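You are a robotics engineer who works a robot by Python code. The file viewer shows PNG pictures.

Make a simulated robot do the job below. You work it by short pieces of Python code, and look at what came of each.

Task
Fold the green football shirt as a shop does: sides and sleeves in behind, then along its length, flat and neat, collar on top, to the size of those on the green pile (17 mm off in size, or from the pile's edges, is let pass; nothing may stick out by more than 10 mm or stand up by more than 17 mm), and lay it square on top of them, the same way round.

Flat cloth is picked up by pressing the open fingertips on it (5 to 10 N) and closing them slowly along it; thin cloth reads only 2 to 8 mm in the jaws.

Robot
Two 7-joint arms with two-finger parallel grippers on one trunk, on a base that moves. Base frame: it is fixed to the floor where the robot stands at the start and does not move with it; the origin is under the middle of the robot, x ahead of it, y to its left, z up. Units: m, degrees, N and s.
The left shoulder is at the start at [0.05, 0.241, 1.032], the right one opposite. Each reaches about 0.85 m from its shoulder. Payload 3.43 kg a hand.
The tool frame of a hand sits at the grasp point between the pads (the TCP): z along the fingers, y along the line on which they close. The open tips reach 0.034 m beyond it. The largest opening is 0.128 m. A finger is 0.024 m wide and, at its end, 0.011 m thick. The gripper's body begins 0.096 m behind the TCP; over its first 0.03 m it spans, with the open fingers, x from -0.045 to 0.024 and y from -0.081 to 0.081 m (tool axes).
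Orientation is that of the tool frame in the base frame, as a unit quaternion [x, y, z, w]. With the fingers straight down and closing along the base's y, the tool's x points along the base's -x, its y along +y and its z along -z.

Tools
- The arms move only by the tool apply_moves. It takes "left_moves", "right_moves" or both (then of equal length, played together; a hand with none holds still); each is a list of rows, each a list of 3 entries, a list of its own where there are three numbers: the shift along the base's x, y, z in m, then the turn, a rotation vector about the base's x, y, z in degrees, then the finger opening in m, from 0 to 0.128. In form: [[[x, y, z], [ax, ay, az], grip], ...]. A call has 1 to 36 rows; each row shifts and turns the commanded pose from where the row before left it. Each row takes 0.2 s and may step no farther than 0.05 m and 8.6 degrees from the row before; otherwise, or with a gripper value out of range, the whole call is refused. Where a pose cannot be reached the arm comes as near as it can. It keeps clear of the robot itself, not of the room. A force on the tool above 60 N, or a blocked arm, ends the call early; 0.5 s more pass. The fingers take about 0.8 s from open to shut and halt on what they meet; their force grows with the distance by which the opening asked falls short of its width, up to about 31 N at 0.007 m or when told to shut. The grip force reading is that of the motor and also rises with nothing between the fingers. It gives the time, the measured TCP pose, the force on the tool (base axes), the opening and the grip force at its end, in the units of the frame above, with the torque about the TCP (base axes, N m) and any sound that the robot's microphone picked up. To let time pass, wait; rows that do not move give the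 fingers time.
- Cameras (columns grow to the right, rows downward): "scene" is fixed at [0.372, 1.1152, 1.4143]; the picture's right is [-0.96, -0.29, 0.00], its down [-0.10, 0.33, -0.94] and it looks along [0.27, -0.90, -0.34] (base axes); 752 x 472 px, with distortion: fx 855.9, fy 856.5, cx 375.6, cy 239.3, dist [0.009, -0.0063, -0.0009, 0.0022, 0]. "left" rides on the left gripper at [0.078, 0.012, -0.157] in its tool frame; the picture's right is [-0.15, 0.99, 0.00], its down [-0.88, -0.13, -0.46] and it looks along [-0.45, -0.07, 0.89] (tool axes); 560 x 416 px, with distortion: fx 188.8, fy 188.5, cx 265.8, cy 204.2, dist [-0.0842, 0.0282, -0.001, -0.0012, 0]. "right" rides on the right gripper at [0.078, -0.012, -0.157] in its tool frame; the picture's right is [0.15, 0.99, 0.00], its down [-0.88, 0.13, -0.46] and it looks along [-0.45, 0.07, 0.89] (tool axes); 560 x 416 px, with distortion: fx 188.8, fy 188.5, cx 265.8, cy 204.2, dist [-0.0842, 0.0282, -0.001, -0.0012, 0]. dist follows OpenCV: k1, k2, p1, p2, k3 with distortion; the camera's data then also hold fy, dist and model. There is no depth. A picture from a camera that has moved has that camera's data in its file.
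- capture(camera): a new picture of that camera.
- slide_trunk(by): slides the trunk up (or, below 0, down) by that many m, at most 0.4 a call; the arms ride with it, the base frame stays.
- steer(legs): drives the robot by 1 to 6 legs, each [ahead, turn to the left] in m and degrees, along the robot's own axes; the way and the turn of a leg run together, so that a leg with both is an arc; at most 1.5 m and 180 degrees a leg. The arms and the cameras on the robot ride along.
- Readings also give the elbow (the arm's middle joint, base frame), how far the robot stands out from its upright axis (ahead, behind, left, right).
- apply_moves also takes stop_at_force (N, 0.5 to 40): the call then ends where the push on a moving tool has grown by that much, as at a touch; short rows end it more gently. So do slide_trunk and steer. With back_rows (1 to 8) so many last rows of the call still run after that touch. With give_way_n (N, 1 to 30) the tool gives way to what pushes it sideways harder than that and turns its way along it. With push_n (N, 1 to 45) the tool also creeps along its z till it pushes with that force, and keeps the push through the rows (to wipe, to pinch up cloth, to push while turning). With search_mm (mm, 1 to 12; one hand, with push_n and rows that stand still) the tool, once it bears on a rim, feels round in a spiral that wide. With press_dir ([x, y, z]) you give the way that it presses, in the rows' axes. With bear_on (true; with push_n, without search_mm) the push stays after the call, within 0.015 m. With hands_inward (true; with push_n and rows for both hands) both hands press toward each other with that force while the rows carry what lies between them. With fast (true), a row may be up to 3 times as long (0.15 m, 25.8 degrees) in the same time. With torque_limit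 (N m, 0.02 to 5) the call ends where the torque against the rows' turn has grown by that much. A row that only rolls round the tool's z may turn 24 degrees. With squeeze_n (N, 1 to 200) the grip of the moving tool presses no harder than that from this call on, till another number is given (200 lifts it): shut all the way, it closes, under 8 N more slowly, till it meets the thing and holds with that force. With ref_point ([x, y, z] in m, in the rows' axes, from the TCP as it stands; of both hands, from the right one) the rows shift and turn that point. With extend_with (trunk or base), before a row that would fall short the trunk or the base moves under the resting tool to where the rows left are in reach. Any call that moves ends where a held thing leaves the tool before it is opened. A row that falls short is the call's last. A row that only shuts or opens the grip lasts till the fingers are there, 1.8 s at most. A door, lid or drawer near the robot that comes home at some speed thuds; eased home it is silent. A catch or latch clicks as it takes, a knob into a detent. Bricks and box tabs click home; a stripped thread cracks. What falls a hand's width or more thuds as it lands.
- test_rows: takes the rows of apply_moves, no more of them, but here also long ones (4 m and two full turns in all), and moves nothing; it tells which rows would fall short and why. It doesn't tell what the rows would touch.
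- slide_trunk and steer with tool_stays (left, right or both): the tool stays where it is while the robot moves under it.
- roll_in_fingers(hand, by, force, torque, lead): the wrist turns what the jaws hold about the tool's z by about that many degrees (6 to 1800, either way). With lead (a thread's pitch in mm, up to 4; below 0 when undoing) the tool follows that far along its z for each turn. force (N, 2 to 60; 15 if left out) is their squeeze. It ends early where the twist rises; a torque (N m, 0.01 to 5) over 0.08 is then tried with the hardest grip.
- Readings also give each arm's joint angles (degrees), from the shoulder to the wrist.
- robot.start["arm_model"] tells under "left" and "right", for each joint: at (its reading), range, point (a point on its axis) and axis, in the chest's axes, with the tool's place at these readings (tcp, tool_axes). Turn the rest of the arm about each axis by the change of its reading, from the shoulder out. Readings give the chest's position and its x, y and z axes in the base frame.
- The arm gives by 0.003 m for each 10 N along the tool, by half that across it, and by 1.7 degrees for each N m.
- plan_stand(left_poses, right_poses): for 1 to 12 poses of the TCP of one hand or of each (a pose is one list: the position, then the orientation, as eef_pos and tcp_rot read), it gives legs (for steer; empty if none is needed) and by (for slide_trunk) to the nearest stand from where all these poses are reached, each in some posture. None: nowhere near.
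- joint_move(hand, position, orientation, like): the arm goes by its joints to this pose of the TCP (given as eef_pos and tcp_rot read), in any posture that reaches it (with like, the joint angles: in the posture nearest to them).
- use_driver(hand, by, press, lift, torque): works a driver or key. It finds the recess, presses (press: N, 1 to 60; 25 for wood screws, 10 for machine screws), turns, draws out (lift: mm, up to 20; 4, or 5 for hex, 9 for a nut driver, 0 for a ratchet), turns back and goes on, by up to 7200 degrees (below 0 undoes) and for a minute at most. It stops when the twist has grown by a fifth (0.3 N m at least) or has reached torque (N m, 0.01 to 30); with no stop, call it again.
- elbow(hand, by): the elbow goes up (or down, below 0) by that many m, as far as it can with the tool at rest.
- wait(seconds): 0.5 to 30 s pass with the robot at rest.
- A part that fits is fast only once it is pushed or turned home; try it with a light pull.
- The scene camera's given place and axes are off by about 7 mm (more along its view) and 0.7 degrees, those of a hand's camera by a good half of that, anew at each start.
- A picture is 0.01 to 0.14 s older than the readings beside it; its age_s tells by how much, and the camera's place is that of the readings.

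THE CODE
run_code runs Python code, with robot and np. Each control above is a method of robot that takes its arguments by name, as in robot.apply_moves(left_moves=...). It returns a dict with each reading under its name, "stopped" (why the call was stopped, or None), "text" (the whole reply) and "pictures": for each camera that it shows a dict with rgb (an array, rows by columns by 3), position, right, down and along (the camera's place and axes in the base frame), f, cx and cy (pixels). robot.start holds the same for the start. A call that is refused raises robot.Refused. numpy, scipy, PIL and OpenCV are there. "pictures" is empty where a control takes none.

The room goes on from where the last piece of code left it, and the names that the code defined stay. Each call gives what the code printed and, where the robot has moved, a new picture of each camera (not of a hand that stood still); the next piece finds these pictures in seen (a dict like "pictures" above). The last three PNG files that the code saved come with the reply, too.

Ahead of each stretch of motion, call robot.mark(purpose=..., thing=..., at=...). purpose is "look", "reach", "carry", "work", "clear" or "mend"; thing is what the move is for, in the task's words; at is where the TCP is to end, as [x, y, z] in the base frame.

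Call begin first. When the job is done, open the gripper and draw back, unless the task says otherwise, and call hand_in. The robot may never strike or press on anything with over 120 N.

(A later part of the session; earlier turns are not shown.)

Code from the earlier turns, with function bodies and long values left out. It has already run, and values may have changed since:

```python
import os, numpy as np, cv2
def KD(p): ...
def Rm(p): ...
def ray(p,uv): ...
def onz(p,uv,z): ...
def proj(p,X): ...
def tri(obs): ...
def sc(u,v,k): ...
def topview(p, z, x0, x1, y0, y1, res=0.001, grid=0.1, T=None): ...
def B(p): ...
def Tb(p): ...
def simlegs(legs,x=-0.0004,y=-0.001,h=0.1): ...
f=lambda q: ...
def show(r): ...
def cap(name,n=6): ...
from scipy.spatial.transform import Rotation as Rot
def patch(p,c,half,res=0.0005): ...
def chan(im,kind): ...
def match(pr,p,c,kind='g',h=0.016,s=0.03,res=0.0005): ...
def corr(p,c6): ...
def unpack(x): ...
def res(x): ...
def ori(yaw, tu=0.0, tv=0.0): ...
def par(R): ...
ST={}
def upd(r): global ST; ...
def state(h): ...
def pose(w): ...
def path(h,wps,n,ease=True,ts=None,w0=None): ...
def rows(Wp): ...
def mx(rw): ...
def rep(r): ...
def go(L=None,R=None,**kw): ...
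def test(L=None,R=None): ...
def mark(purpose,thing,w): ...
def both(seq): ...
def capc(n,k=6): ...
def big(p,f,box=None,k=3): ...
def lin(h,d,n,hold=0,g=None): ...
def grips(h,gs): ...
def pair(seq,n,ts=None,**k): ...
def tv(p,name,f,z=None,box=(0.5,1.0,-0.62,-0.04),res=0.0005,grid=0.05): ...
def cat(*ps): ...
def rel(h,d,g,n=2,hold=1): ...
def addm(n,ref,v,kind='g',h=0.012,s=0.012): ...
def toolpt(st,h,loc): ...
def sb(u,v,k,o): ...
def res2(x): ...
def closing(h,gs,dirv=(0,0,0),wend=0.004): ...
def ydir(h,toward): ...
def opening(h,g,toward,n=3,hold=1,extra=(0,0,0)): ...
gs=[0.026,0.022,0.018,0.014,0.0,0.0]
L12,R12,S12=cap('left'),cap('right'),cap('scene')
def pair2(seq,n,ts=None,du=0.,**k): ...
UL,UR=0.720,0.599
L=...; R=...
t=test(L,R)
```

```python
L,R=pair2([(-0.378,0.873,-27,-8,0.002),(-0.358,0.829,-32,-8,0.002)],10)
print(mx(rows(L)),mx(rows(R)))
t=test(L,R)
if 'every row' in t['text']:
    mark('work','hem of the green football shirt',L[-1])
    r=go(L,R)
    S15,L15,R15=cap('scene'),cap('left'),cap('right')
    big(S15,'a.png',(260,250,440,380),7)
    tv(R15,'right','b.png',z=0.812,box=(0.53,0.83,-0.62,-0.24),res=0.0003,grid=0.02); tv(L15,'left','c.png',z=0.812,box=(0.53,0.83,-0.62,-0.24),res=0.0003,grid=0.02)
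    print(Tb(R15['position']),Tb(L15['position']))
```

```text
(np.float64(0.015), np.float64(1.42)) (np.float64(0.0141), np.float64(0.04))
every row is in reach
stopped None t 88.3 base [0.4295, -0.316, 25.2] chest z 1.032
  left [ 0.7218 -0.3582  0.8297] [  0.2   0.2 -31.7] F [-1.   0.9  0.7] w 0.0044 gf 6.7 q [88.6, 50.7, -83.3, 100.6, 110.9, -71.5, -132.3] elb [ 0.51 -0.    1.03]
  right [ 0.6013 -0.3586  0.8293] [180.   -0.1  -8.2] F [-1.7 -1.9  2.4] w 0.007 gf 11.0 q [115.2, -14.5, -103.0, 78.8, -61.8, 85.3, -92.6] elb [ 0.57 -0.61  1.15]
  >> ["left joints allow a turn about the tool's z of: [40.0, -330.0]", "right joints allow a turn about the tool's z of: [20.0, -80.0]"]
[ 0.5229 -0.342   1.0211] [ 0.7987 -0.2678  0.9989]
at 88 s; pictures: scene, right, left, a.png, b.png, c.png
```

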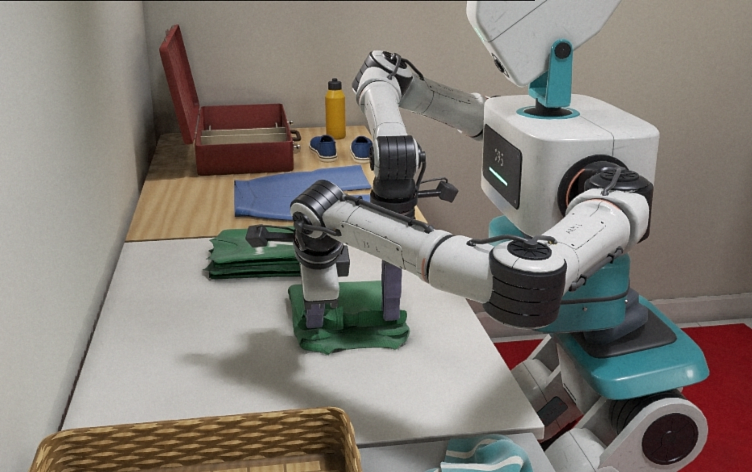

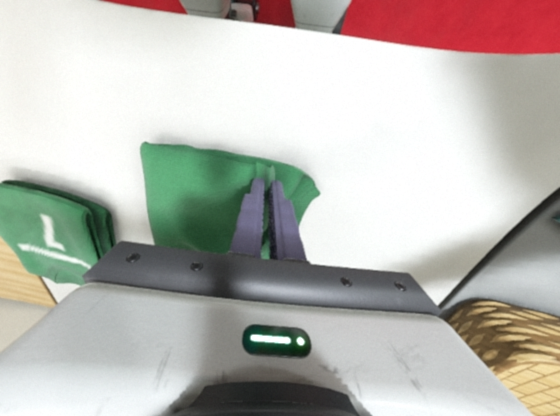

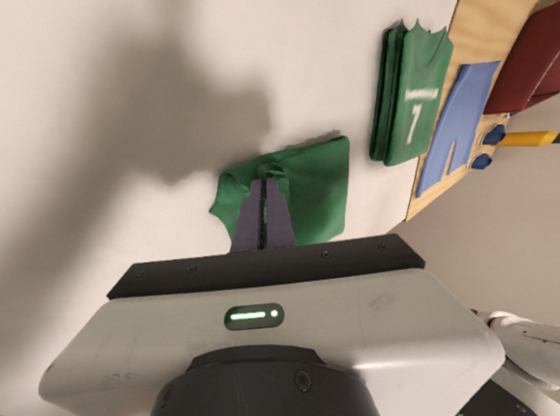

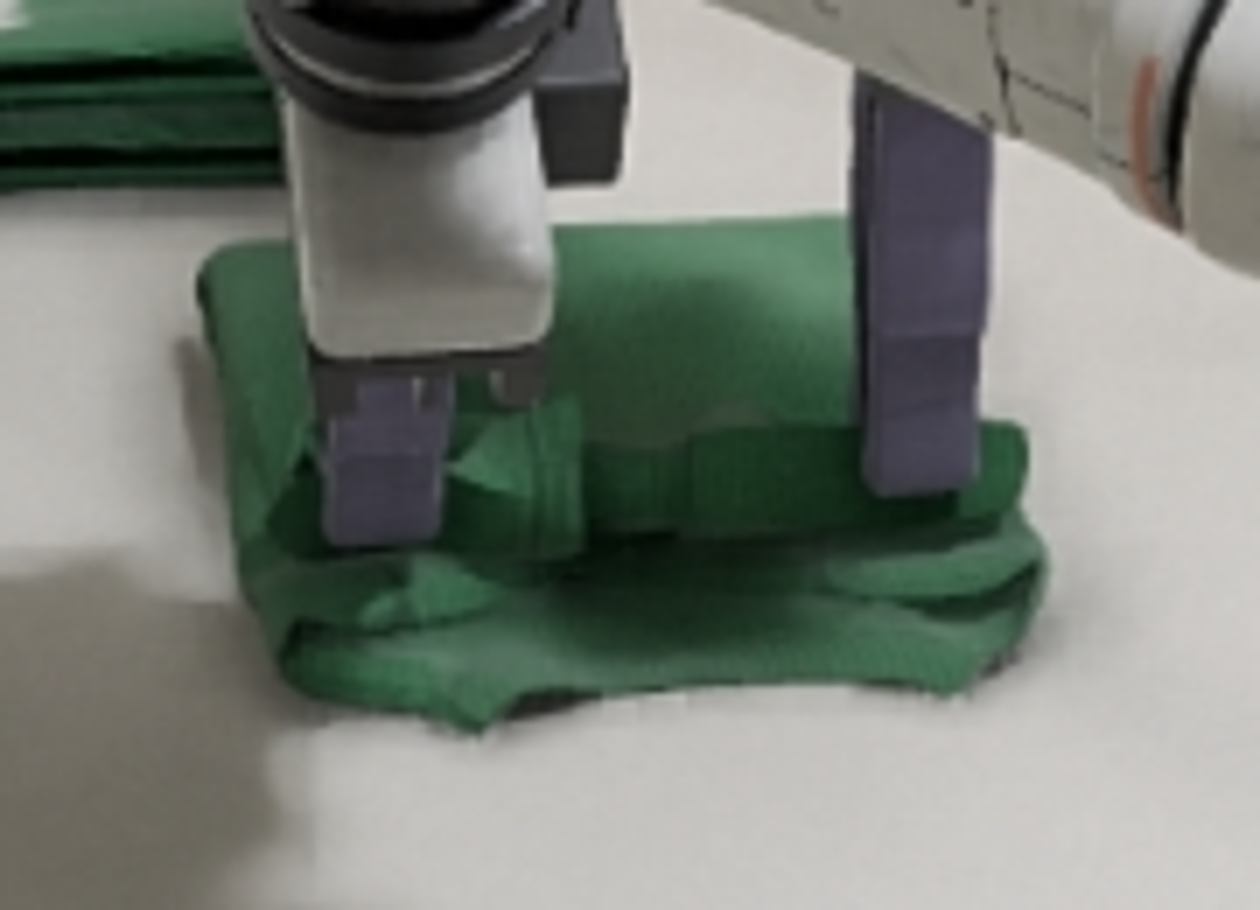

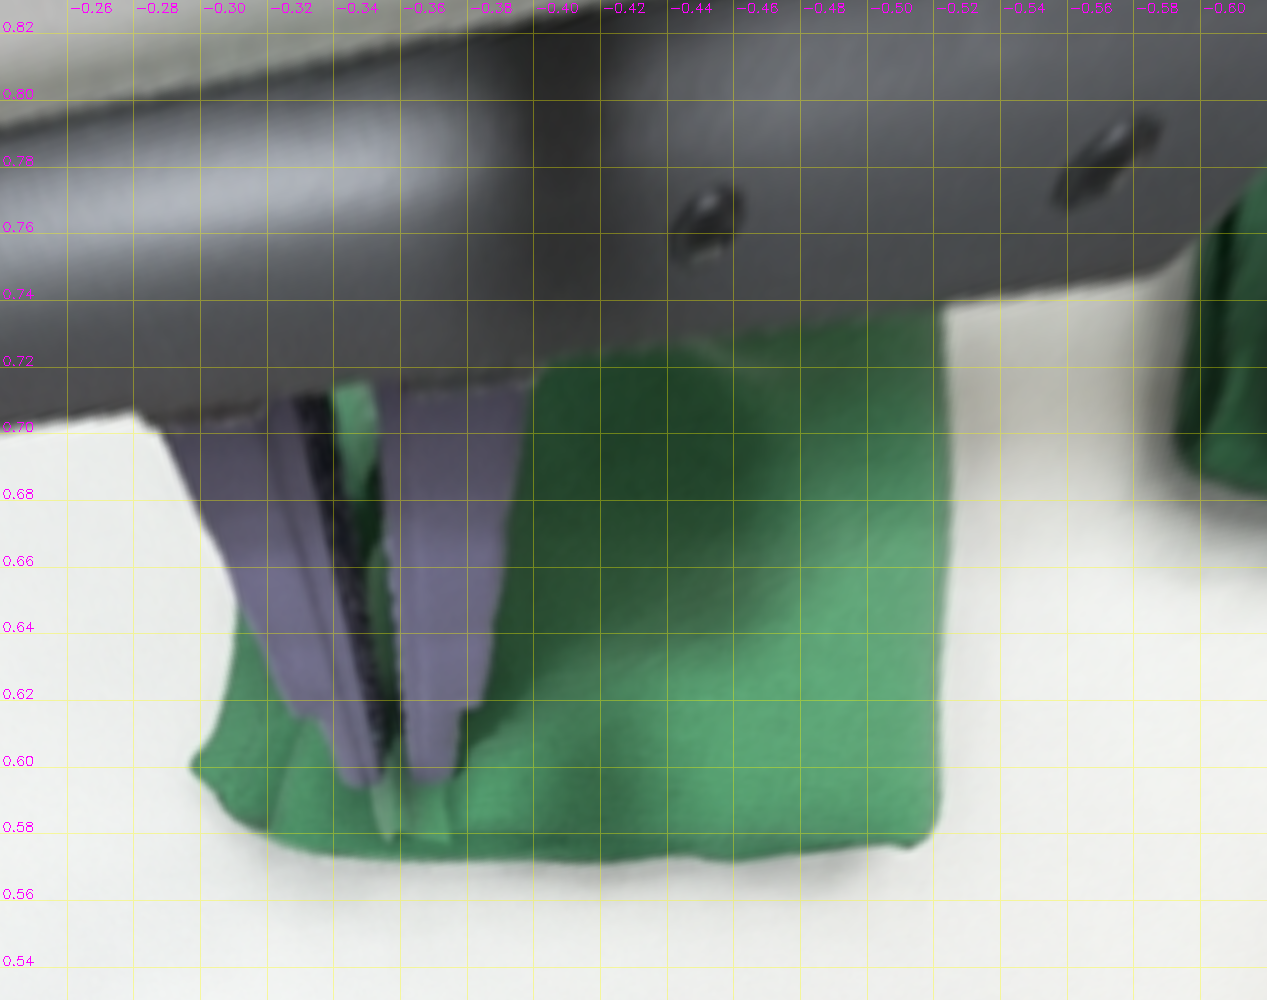

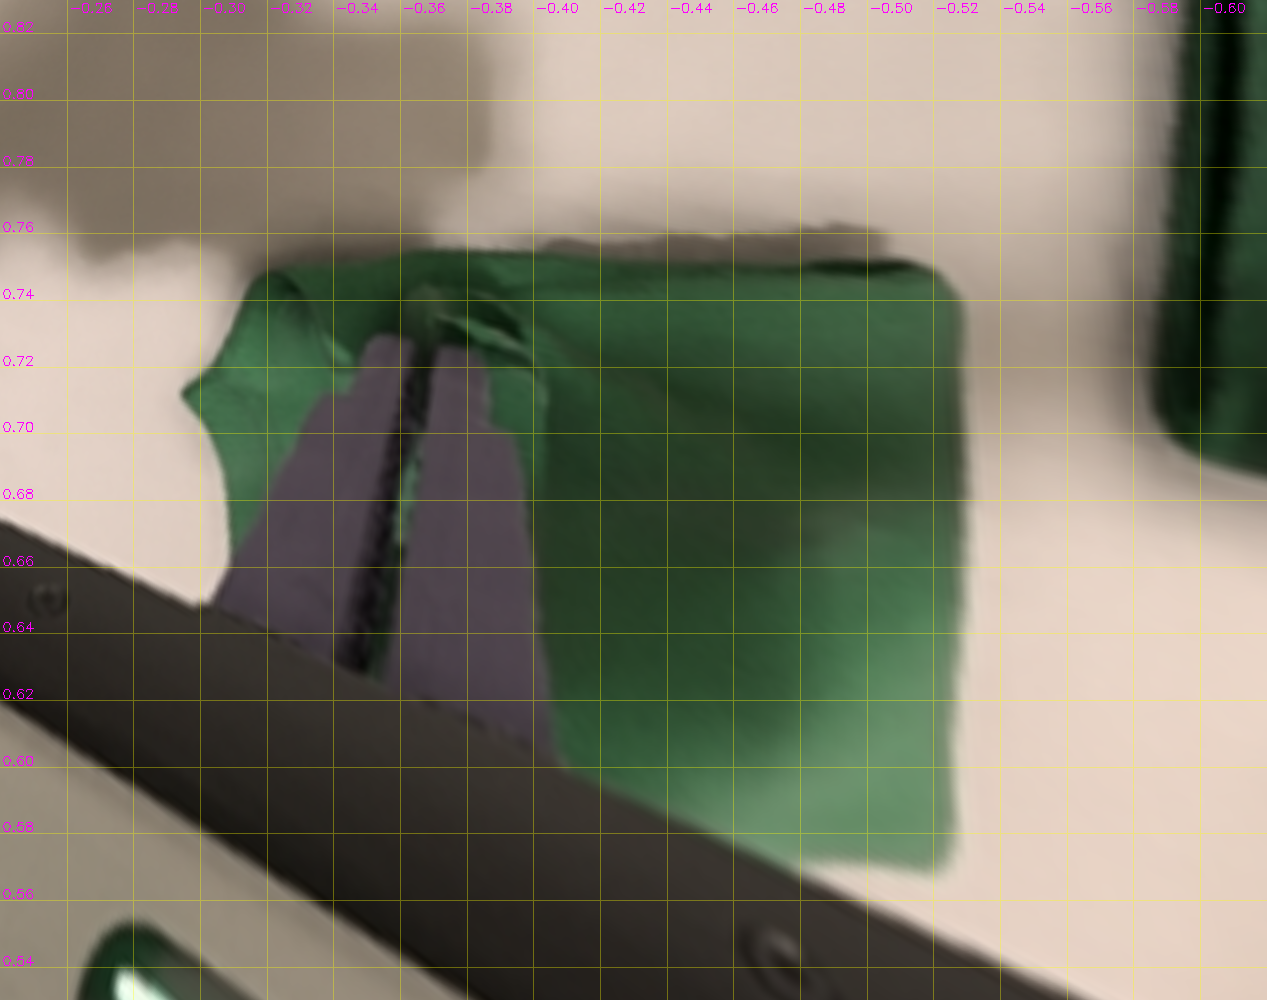

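```python
l0=lin('left',[0.001,0.005,-0.002],2); r0=lin('right',[0,0.005,-0.002],2)
def opening_from(h,w0,g,toward,n=3,hold=1,extra=(0,0,0)):
    out=[w0]; y=ori(*w0[3:6]).as_matrix()[:,1]; y=y if y@np.array(toward)>0 else -y; g0=ST[h+'_gripper_width']
    for i in range(1,n+1):
        w=w0.copy(); w[6]=g; w[:3]+=(y*(g-g0)/2+np.array(extra))*i/n; out.append(w)
    return np.array(out+[out[-1]]*hold)
L=cat(l0,opening_from('left',l0[-1],0.040,(0,-1,0),extra=(0,0.008,0.002))); R=cat(r0,opening_from('right',r0[-1],0.040,(0,-1,0),extra=(0,0.008,0.003)))
t=test(L,R)
if 'every row' in t['text']:
    mark('clear','hem of the green football shirt',L[-1])
    r=go(L,R)
    S16,L16,R16=cap('scene'),cap('left'),cap('right')
    big(S16,'a.png',(260,250,440,380),7); big(L16,'b.png',(180,110,380,260),6); big(R16,'c.png',(130,110,350,260),6)
```

```text
every row is in reach
stopped None t 89.7 base [0.4295, -0.3159, 25.2] chest z 1.032
  left [ 0.7225 -0.3601  0.8385] [  0.1   0.2 -31.5] F [-0.8  0.3  0.1] w 0.0403 gf 0.0 q [89.3, 50.2, -82.5, 100.3, 111.3, -72.6, -131.7] elb [ 0.52 -0.    1.03]
  right [ 0.6017 -0.3614  0.8322] [179.9  -0.1  -8. ] F [-0.   0.7  1.2] w 0.04 gf 0.1 q [115.5, -13.9, -102.7, 79.4, -61.8, 85.5, -92.5] elb [ 0.57 -0.62  1.16]
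  >> ["left joints allow a turn about the tool's z of: [40.0, -330.0]", "right joints allow a turn about the tool's z of: [30.0, -80.0]"]
at 90 s; pictures: scene, right, left, a.png, b.png, c.png
```

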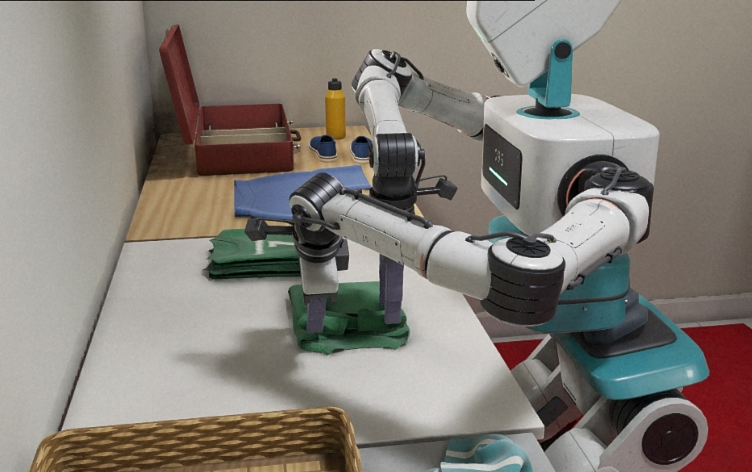

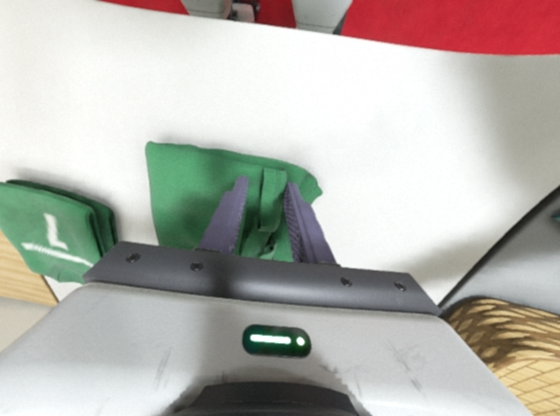

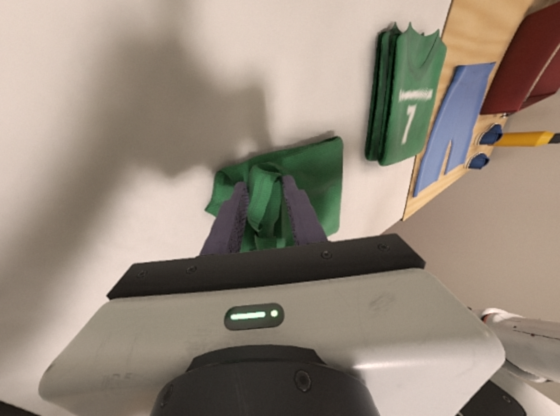

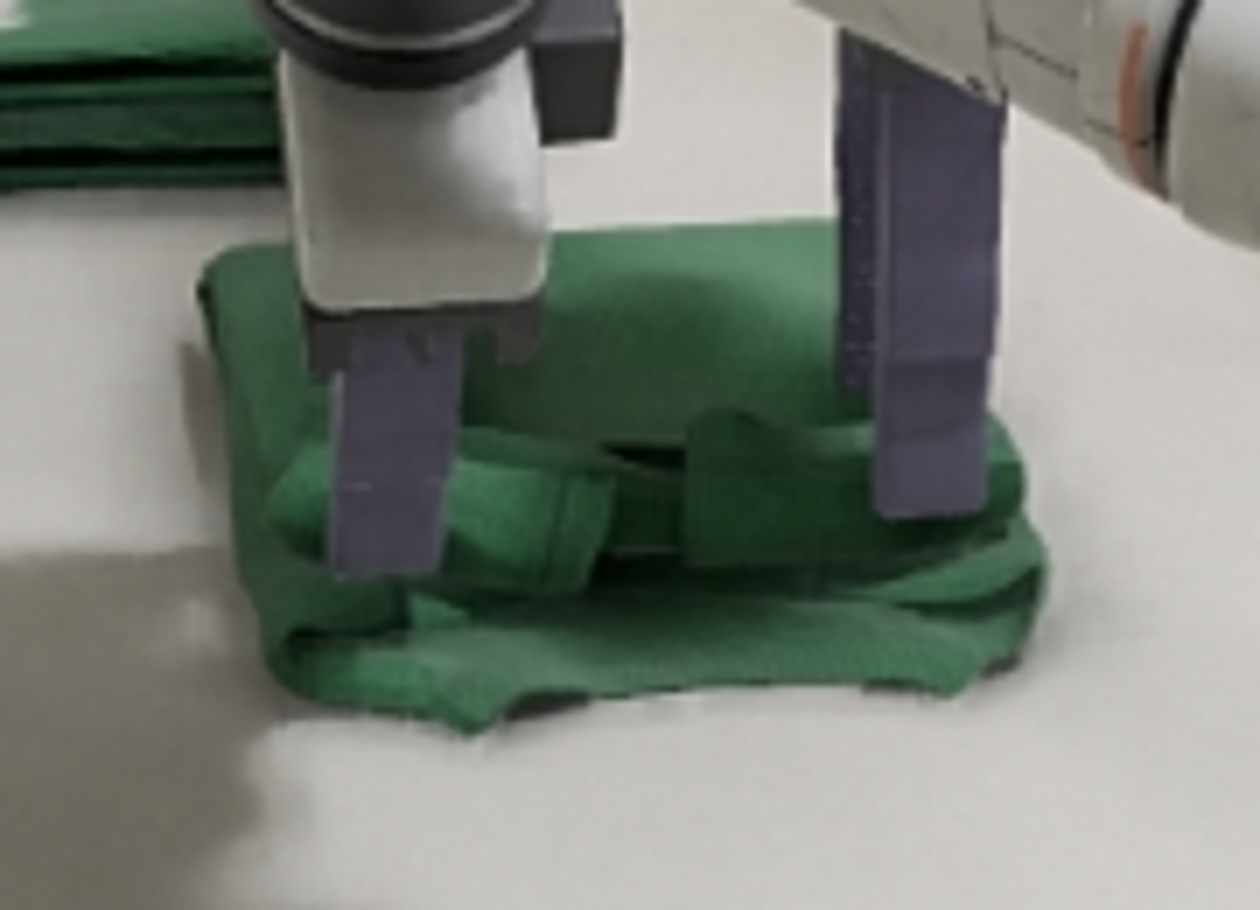

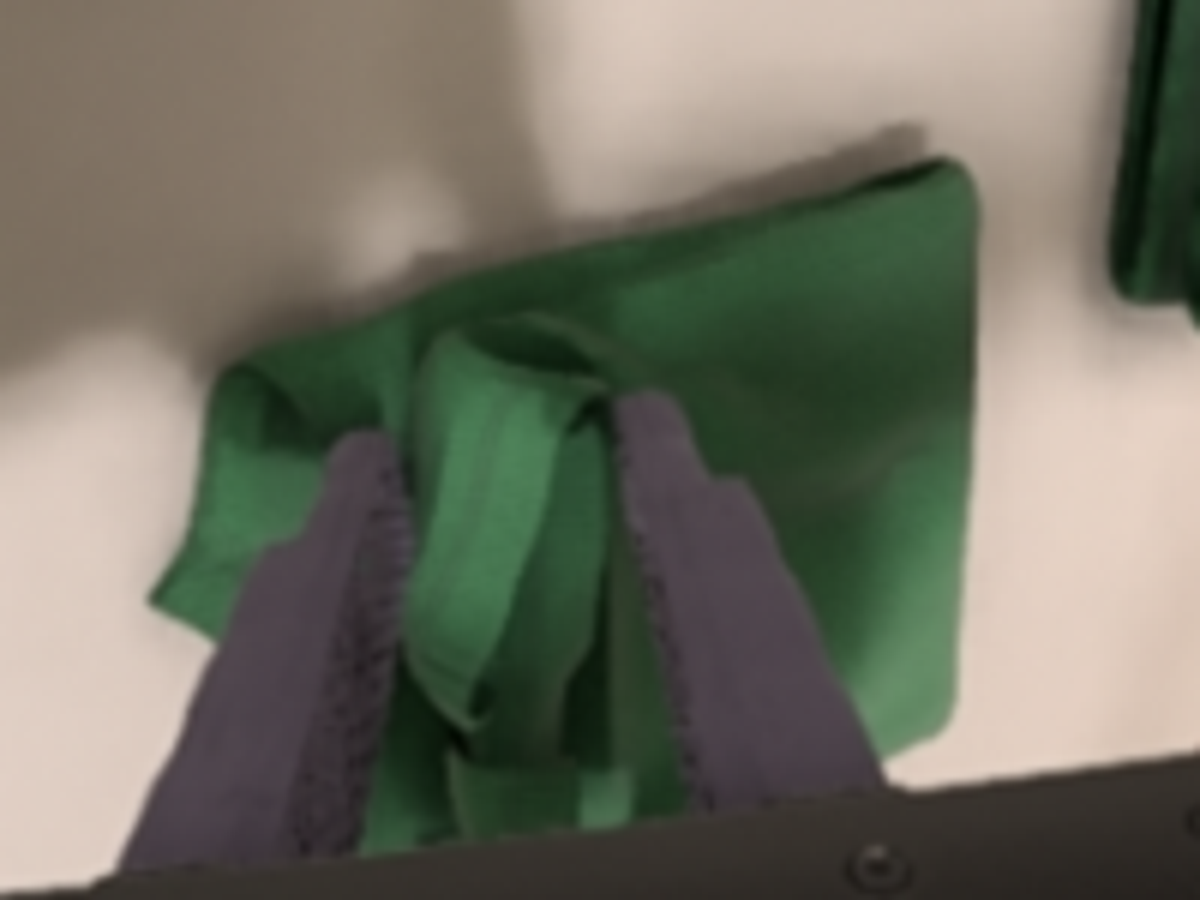

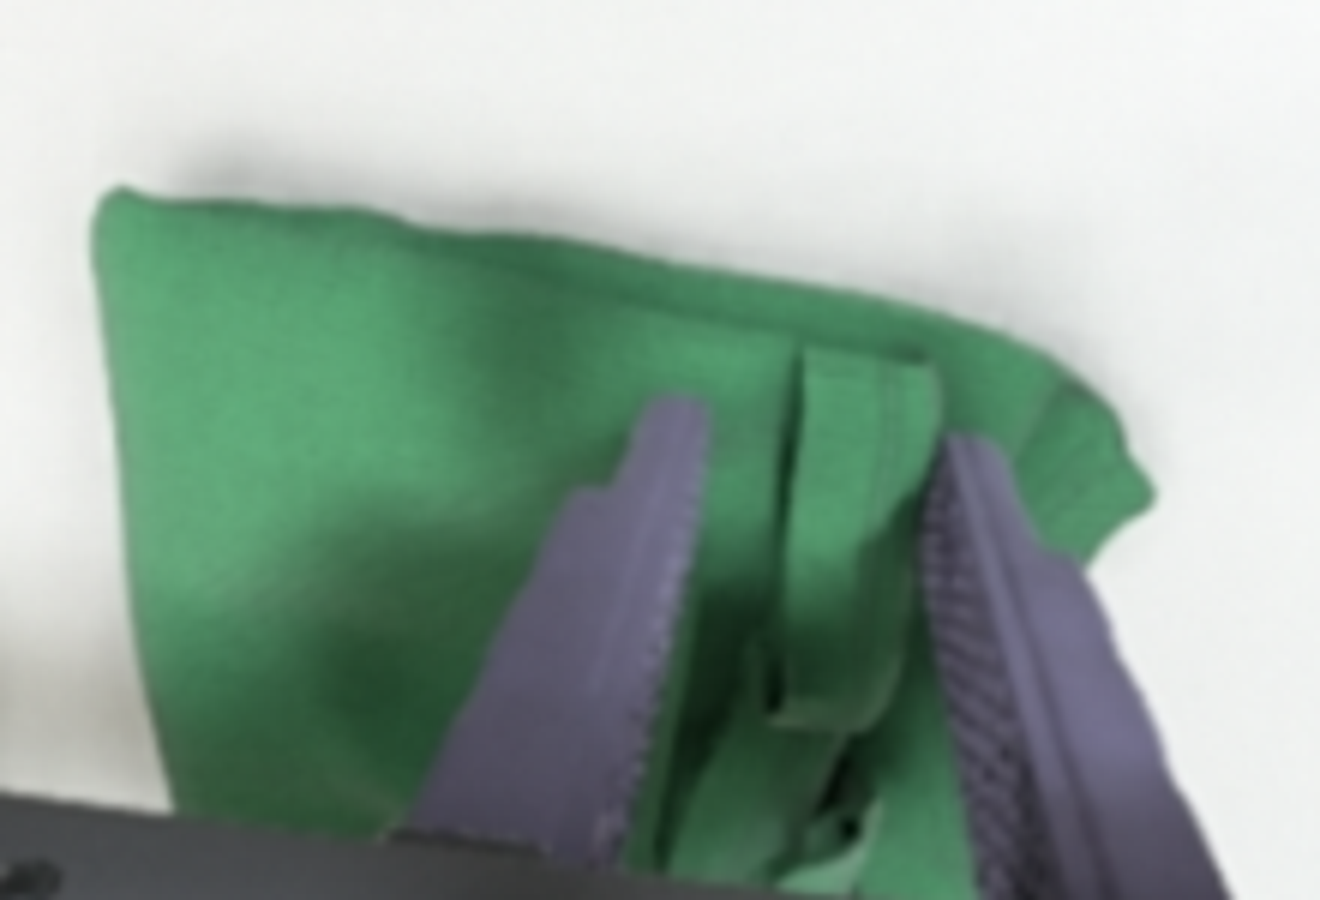

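```python
def wipe(u,yaw,first): return [[u,-0.363,first[0],yaw,0,first[1],0.06],[u,-0.362,0.826,yaw,0,11,0.06],[u,-0.325,0.826,yaw,0,13,0.06],[u,-0.292,0.823,yaw,0,13,0.06],[u,-0.289,0.818,yaw,0,13,0.06]]
ts=[4,8,11.5,15,17]
L=path('left',wipe(0.718,0,(0.841,-8)),19,ts=ts); R=path('right',wipe(0.603,180,(0.833,3)),19,ts=ts); print(mx(rows(L)),mx(rows(R)))
t=test(L,R)
if 'every row' in t['text']:
    mark('work','hem of the green football shirt',L[-1])
    r=go(L,R)
    S17,L17,R17=cap('scene'),cap('left'),cap('right')
    big(S17,'a.png',(260,250,440,380),7); big(L17,'b.png',(200,110,460,290),5); big(R17,'c.png',(70,100,330,280),5)
```

```text
(np.float64(0.0137), np.float64(6.1)) (np.float64(0.0137), np.float64(2.83))
every row is in reach
stopped None t 93.9 base [0.4295, -0.316, 25.2] chest z 1.0313
  left [ 0.7185 -0.2892  0.8185] [ 0.1 -0.4 12.5] F [-1.   0.8  0.8] w 0.0603 gf 0.3 q [103.7, 30.7, -99.0, 95.9, 96.3, -98.4, -116.1] elb [ 0.57 -0.09  1.09]
  right [ 0.6025 -0.2891  0.8189] [179.8   0.1  12.8] F [-1.1 -0.6  1. ] w 0.0611 gf 0.2 q [110.4, -8.7, -100.4, 86.0, -68.7, 65.9, -89.1] elb [ 0.59 -0.64  1.13]
  >> ["left joints allow a turn about the tool's z of: [50.0, -170.0]", "right joints allow a turn about the tool's z of: [130.0, -80.0]"]
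at 95 s; pictures: scene, right, left, a.png, b.png, c.png
```

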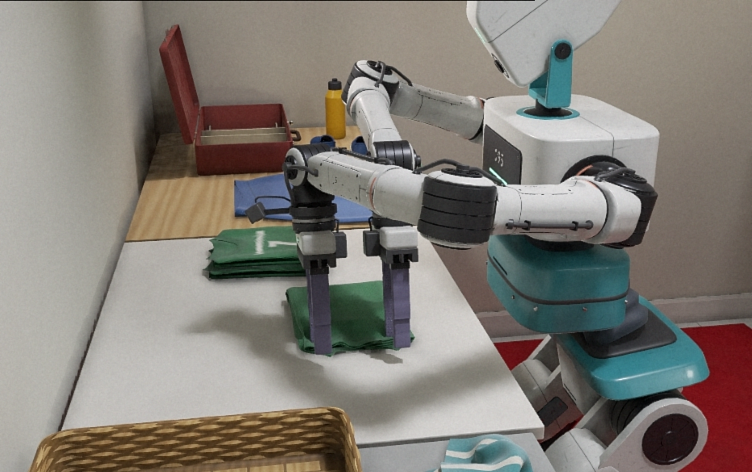

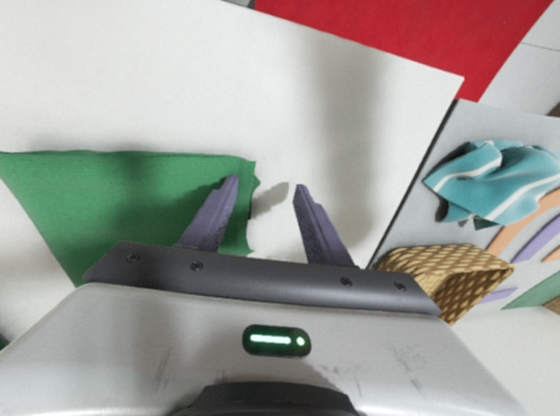

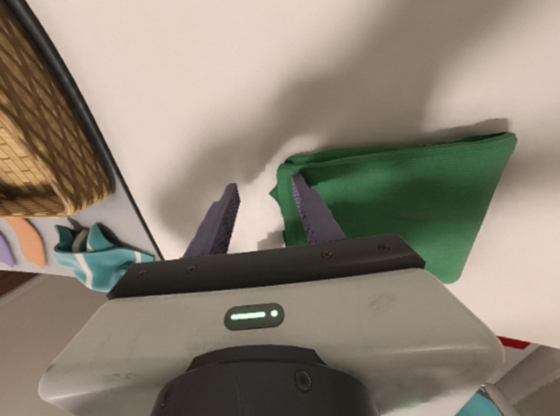

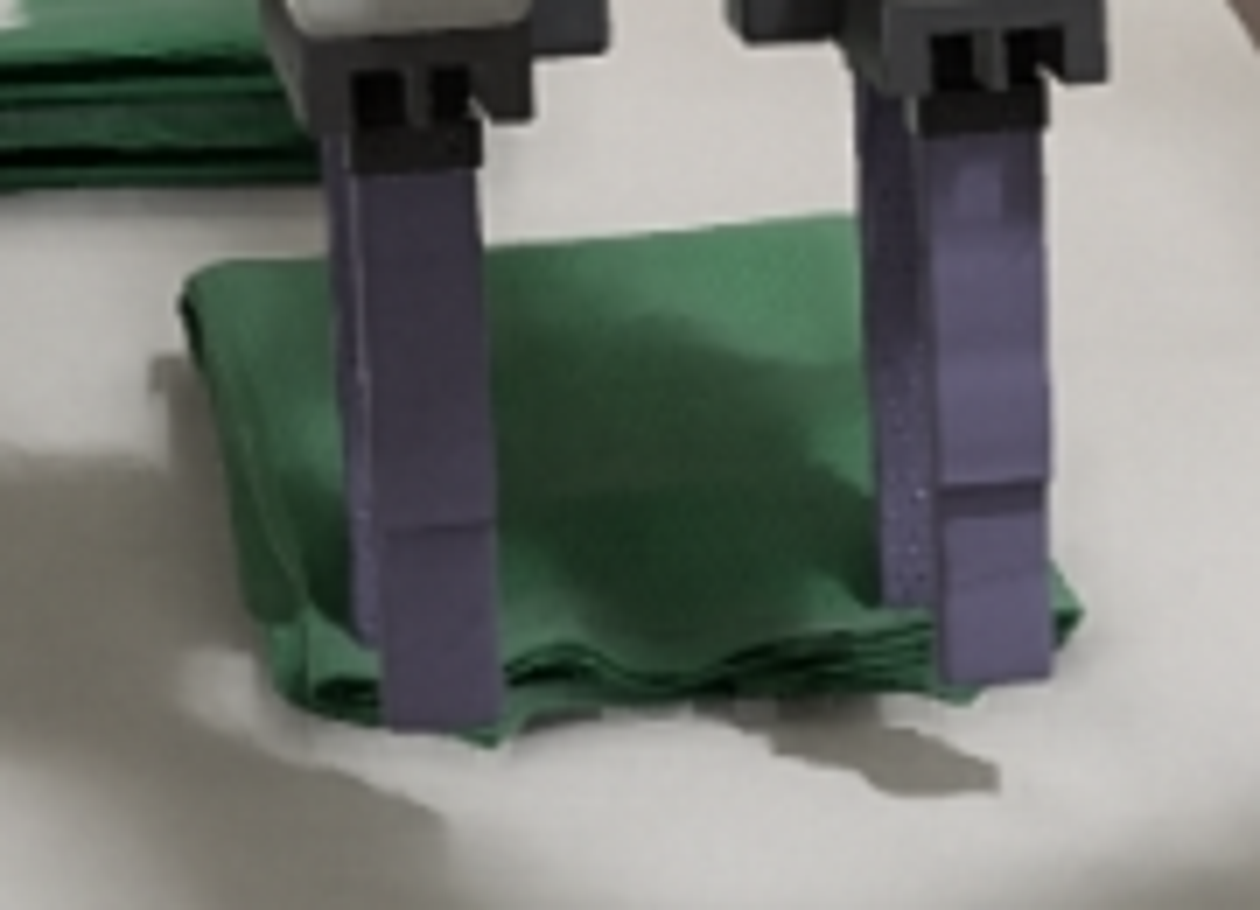

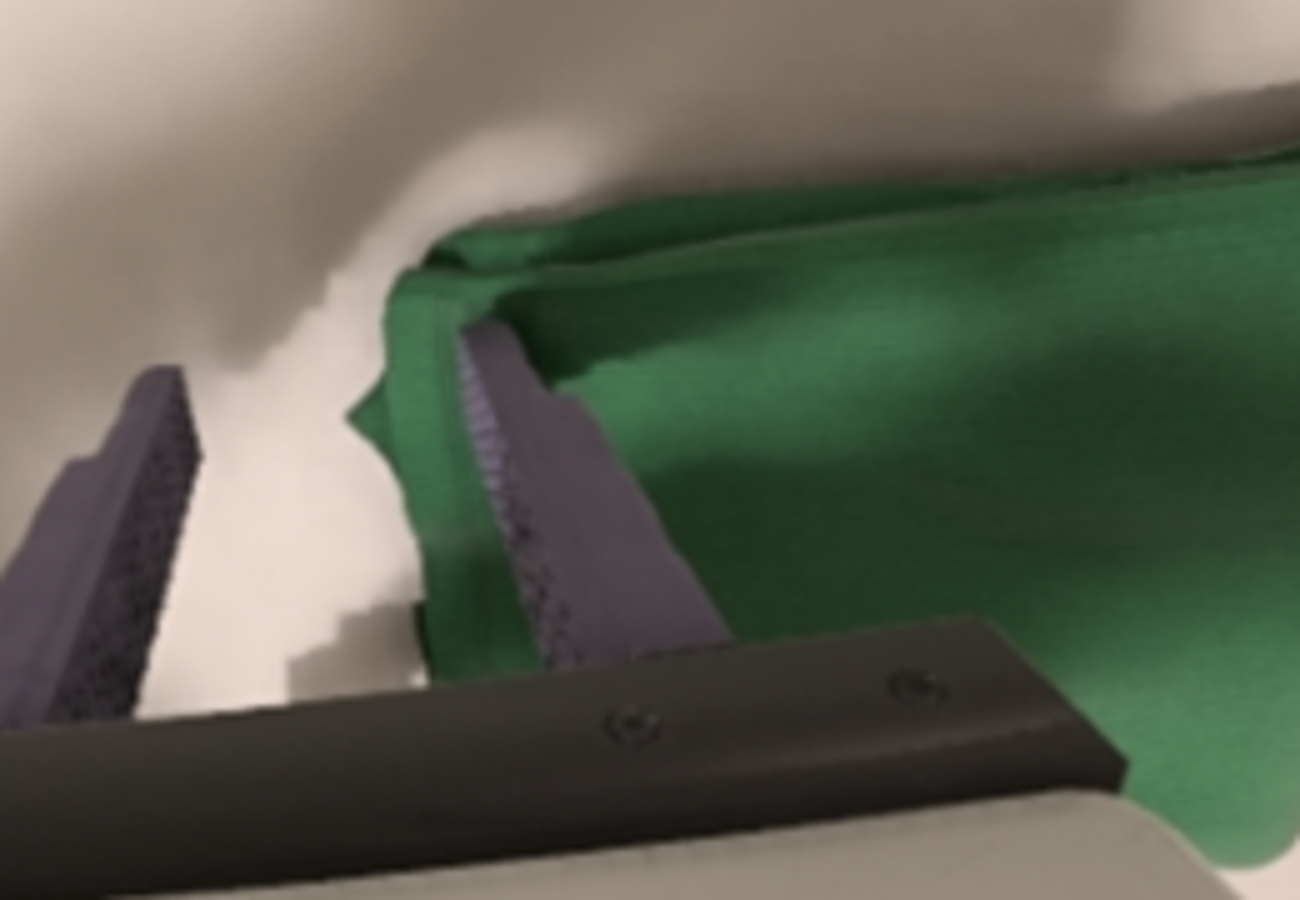

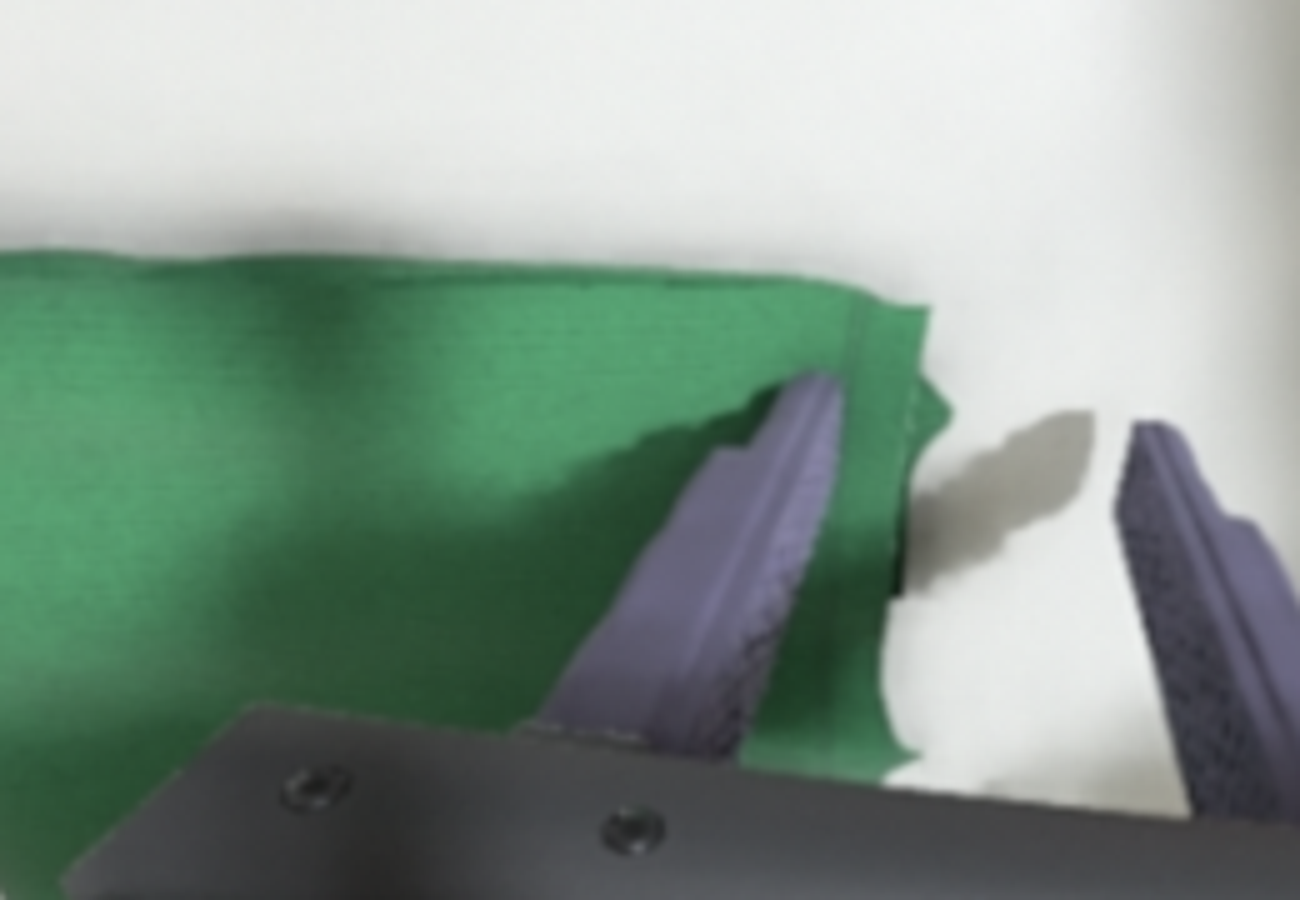

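```python
print(Tb(R17['position']),Tb(L17['position']))
tv(R17,'right','b.png',z=0.812,box=(0.53,0.83,-0.58,-0.24),res=0.0003,grid=0.02); tv(L17,'left','c.png',z=0.812,box=(0.53,0.83,-0.58,-0.24),res=0.0003,grid=0.02)
tv(S17,'scene','a.png',z=0.812,box=(0.53,0.83,-0.58,-0.24),res=0.0003,grid=0.02)
```

```text
[ 0.5236 -0.3413  1.0036] [ 0.797  -0.3418  1.0025]
at 95 s; pictures: b.png, c.png, a.png
```

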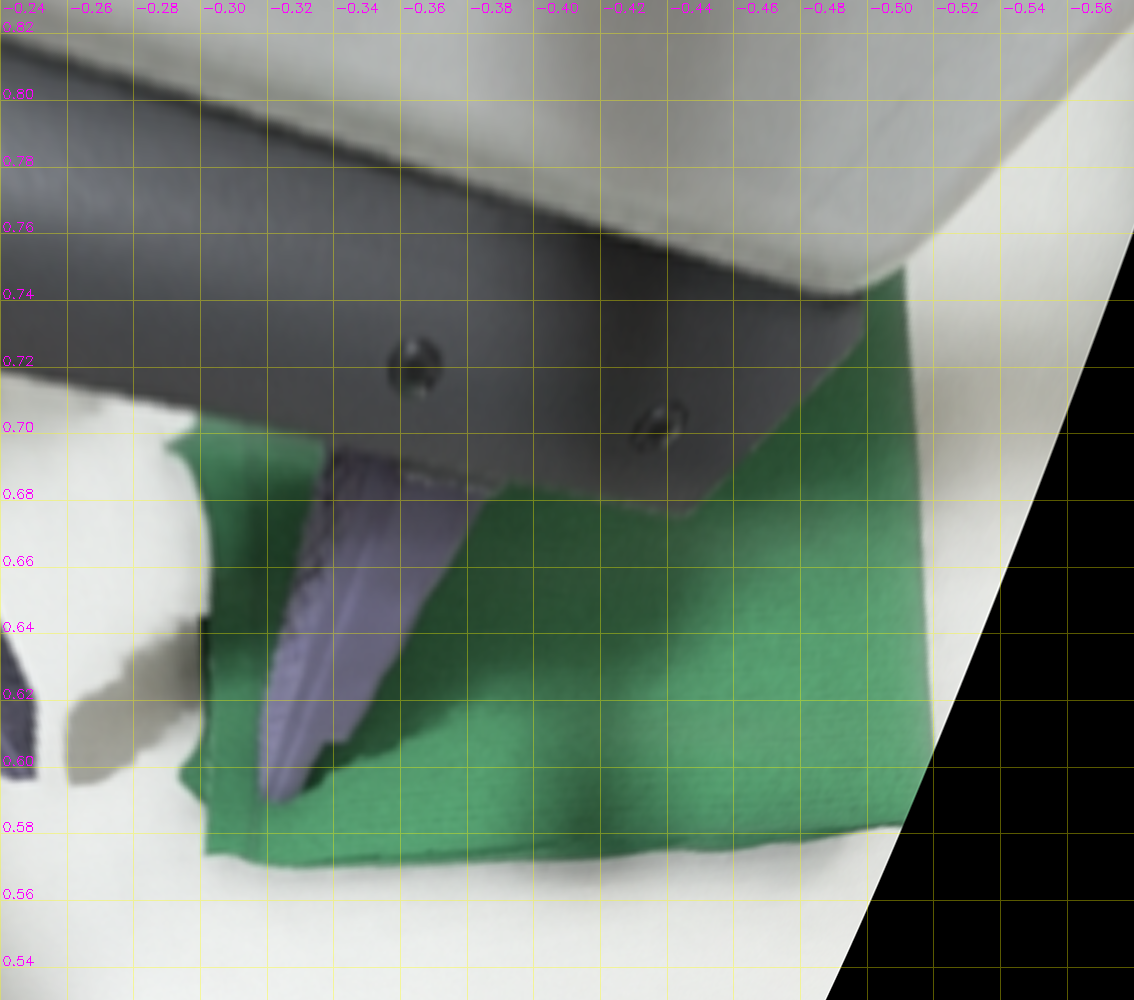

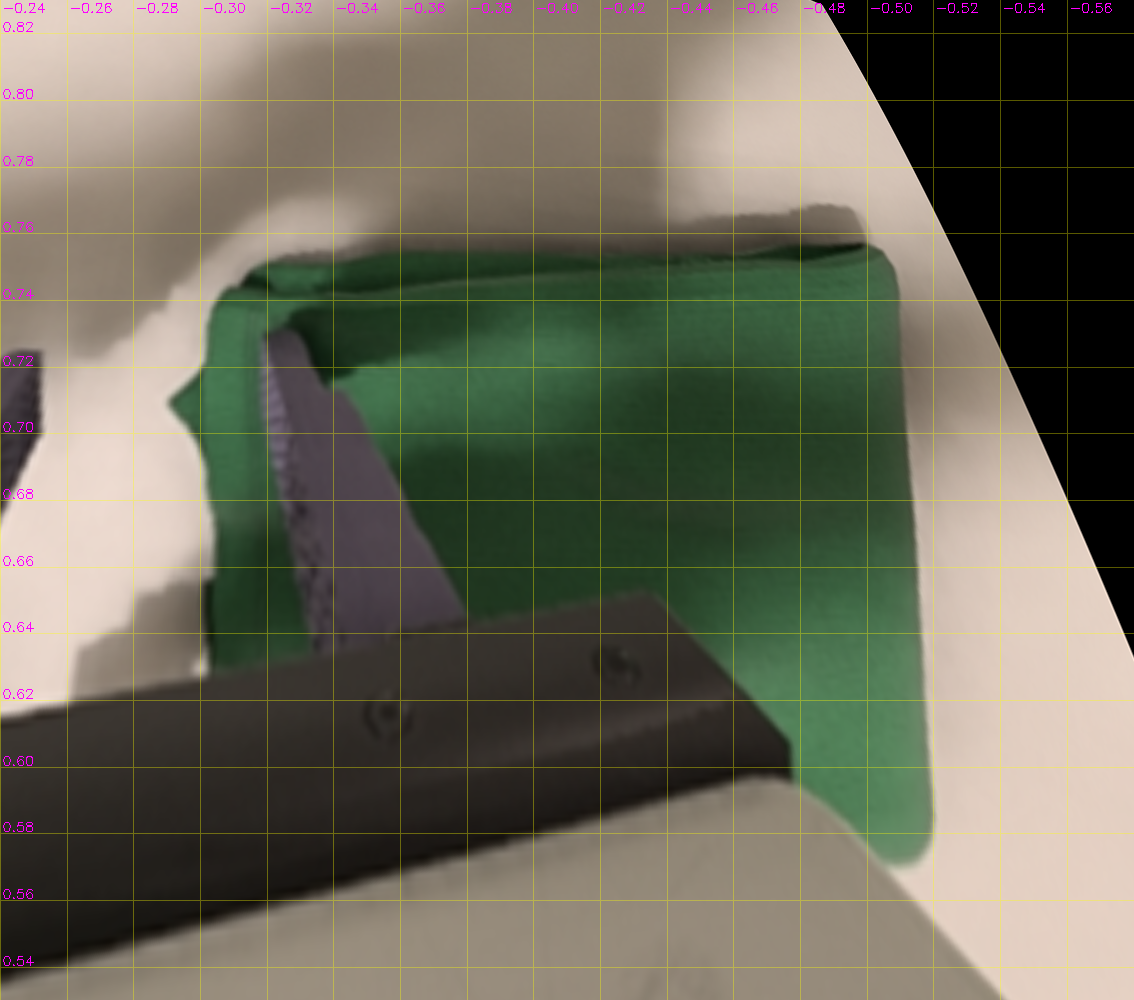

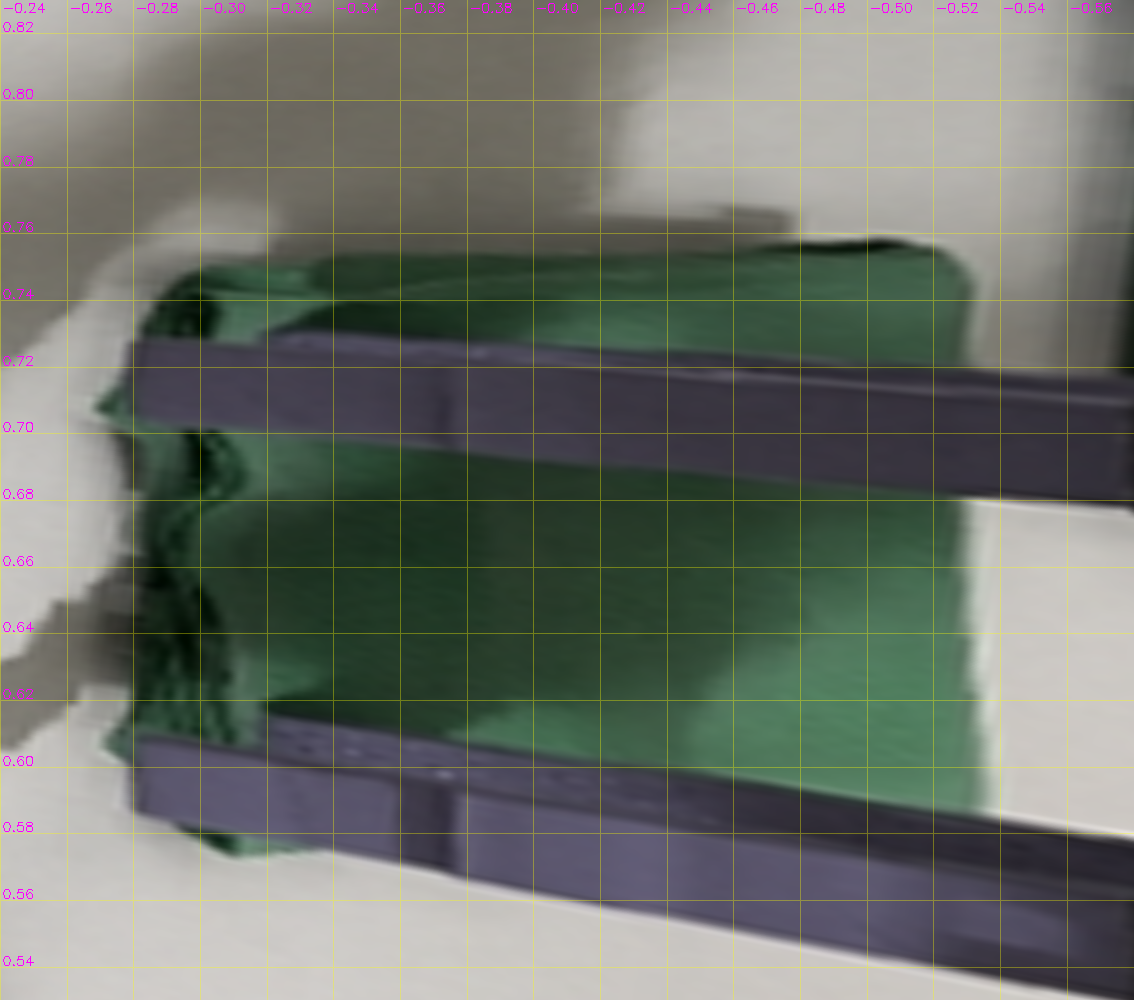

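```python
cB=Tb([ST['robot x, y, heading'][0],ST['robot x, y, heading'][1],0]); print(cB)
def mk(p,R,g): return np.r_[p,par(R),g]
SL,SR=4.0,8.0      # splay of the two hands about their closing axes
def rig(c,yaw,pitch,g,half=0.062,sl=None,sr=None):
    # c: middle between the tips; yaw: direction from right tip to left tip; pitch>0: fingers point to the (left of that direction) side
    sl=SL if sl is None else sl; sr=SR if sr is None else sr
    Rz=Rot.from_euler('z',yaw,degrees=True); Rp=Rot.from_euler('x',pitch,degrees=True); D=Rot.from_matrix(np.diag([1.,-1,-1]))
    e=Rz.apply([1,0,0]); c=np.array(c,float)
    return mk(c+half*e,Rz*Rp*Rot.from_euler('y',sl,degrees=True)*D,g),mk(c-half*e,Rz*Rp*Rot.from_euler('y',-sr,degrees=True)*D,g)
print(rig([0.666,-0.5,0.806],2.5,10,0.04))
def turned(w,a):
    Q=Rot.from_euler('z',-a,degrees=True); w=np.array(w,float)
    return mk(Q.apply(w[:3]-cB)+cB,Q*ori(*w[3:6]),w[6])
plan=[([0.666,-0.5,0.85],2.5,10,0.04),([0.666,-0.5,0.806],2.5,10,0.04),([0.67,-0.49,0.92],2.5,5,0),([0.69,-0.49,1.05],10,0,0),([0.80,-0.60,1.07],50,-25,0),([0.91,-0.70,1.04],88,-45,0),([0.83,-0.70,1.0],88,-45,0),([0.74,-0.70,0.93],88,-40,0),([0.70,-0.70,0.855],88,-33,0),([0.70,-0.70,0.85],88,10,0.05),([0.65,-0.70,0.85],88,12,0.05)]
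for a in (-15,-22,-28):
    l=[state('left'),[0.77,-0.31,0.90,0,0,0,0.04],[0.77,-0.31,0.90,10,0,0,0.04]]; rr=[state('right'),[0.58,-0.36,0.90,150,0,0,0.04],[0.58,-0.36,0.90,60,0,0,0.04]]
    for p in plan:
        x,y=rig(*p); l.append(turned(x,a)); rr.append(turned(y,a))
    print(a,end=': '); t=test(l,rr)
```

```text
[ 0.2533 -0.4692  0.    ]
(array([ 0.7279, -0.4973,  0.806 ,  2.8501, -4.452 ,  9.7988,  0.04  ]), array([ 0.6041, -0.5027,  0.806 ,  1.799 ,  7.5995, 10.2759,  0.04  ]))
-15: every row is in reach
-22: every row is in reach
-28: every row is in reach
at 98 s; pictures: scene
```

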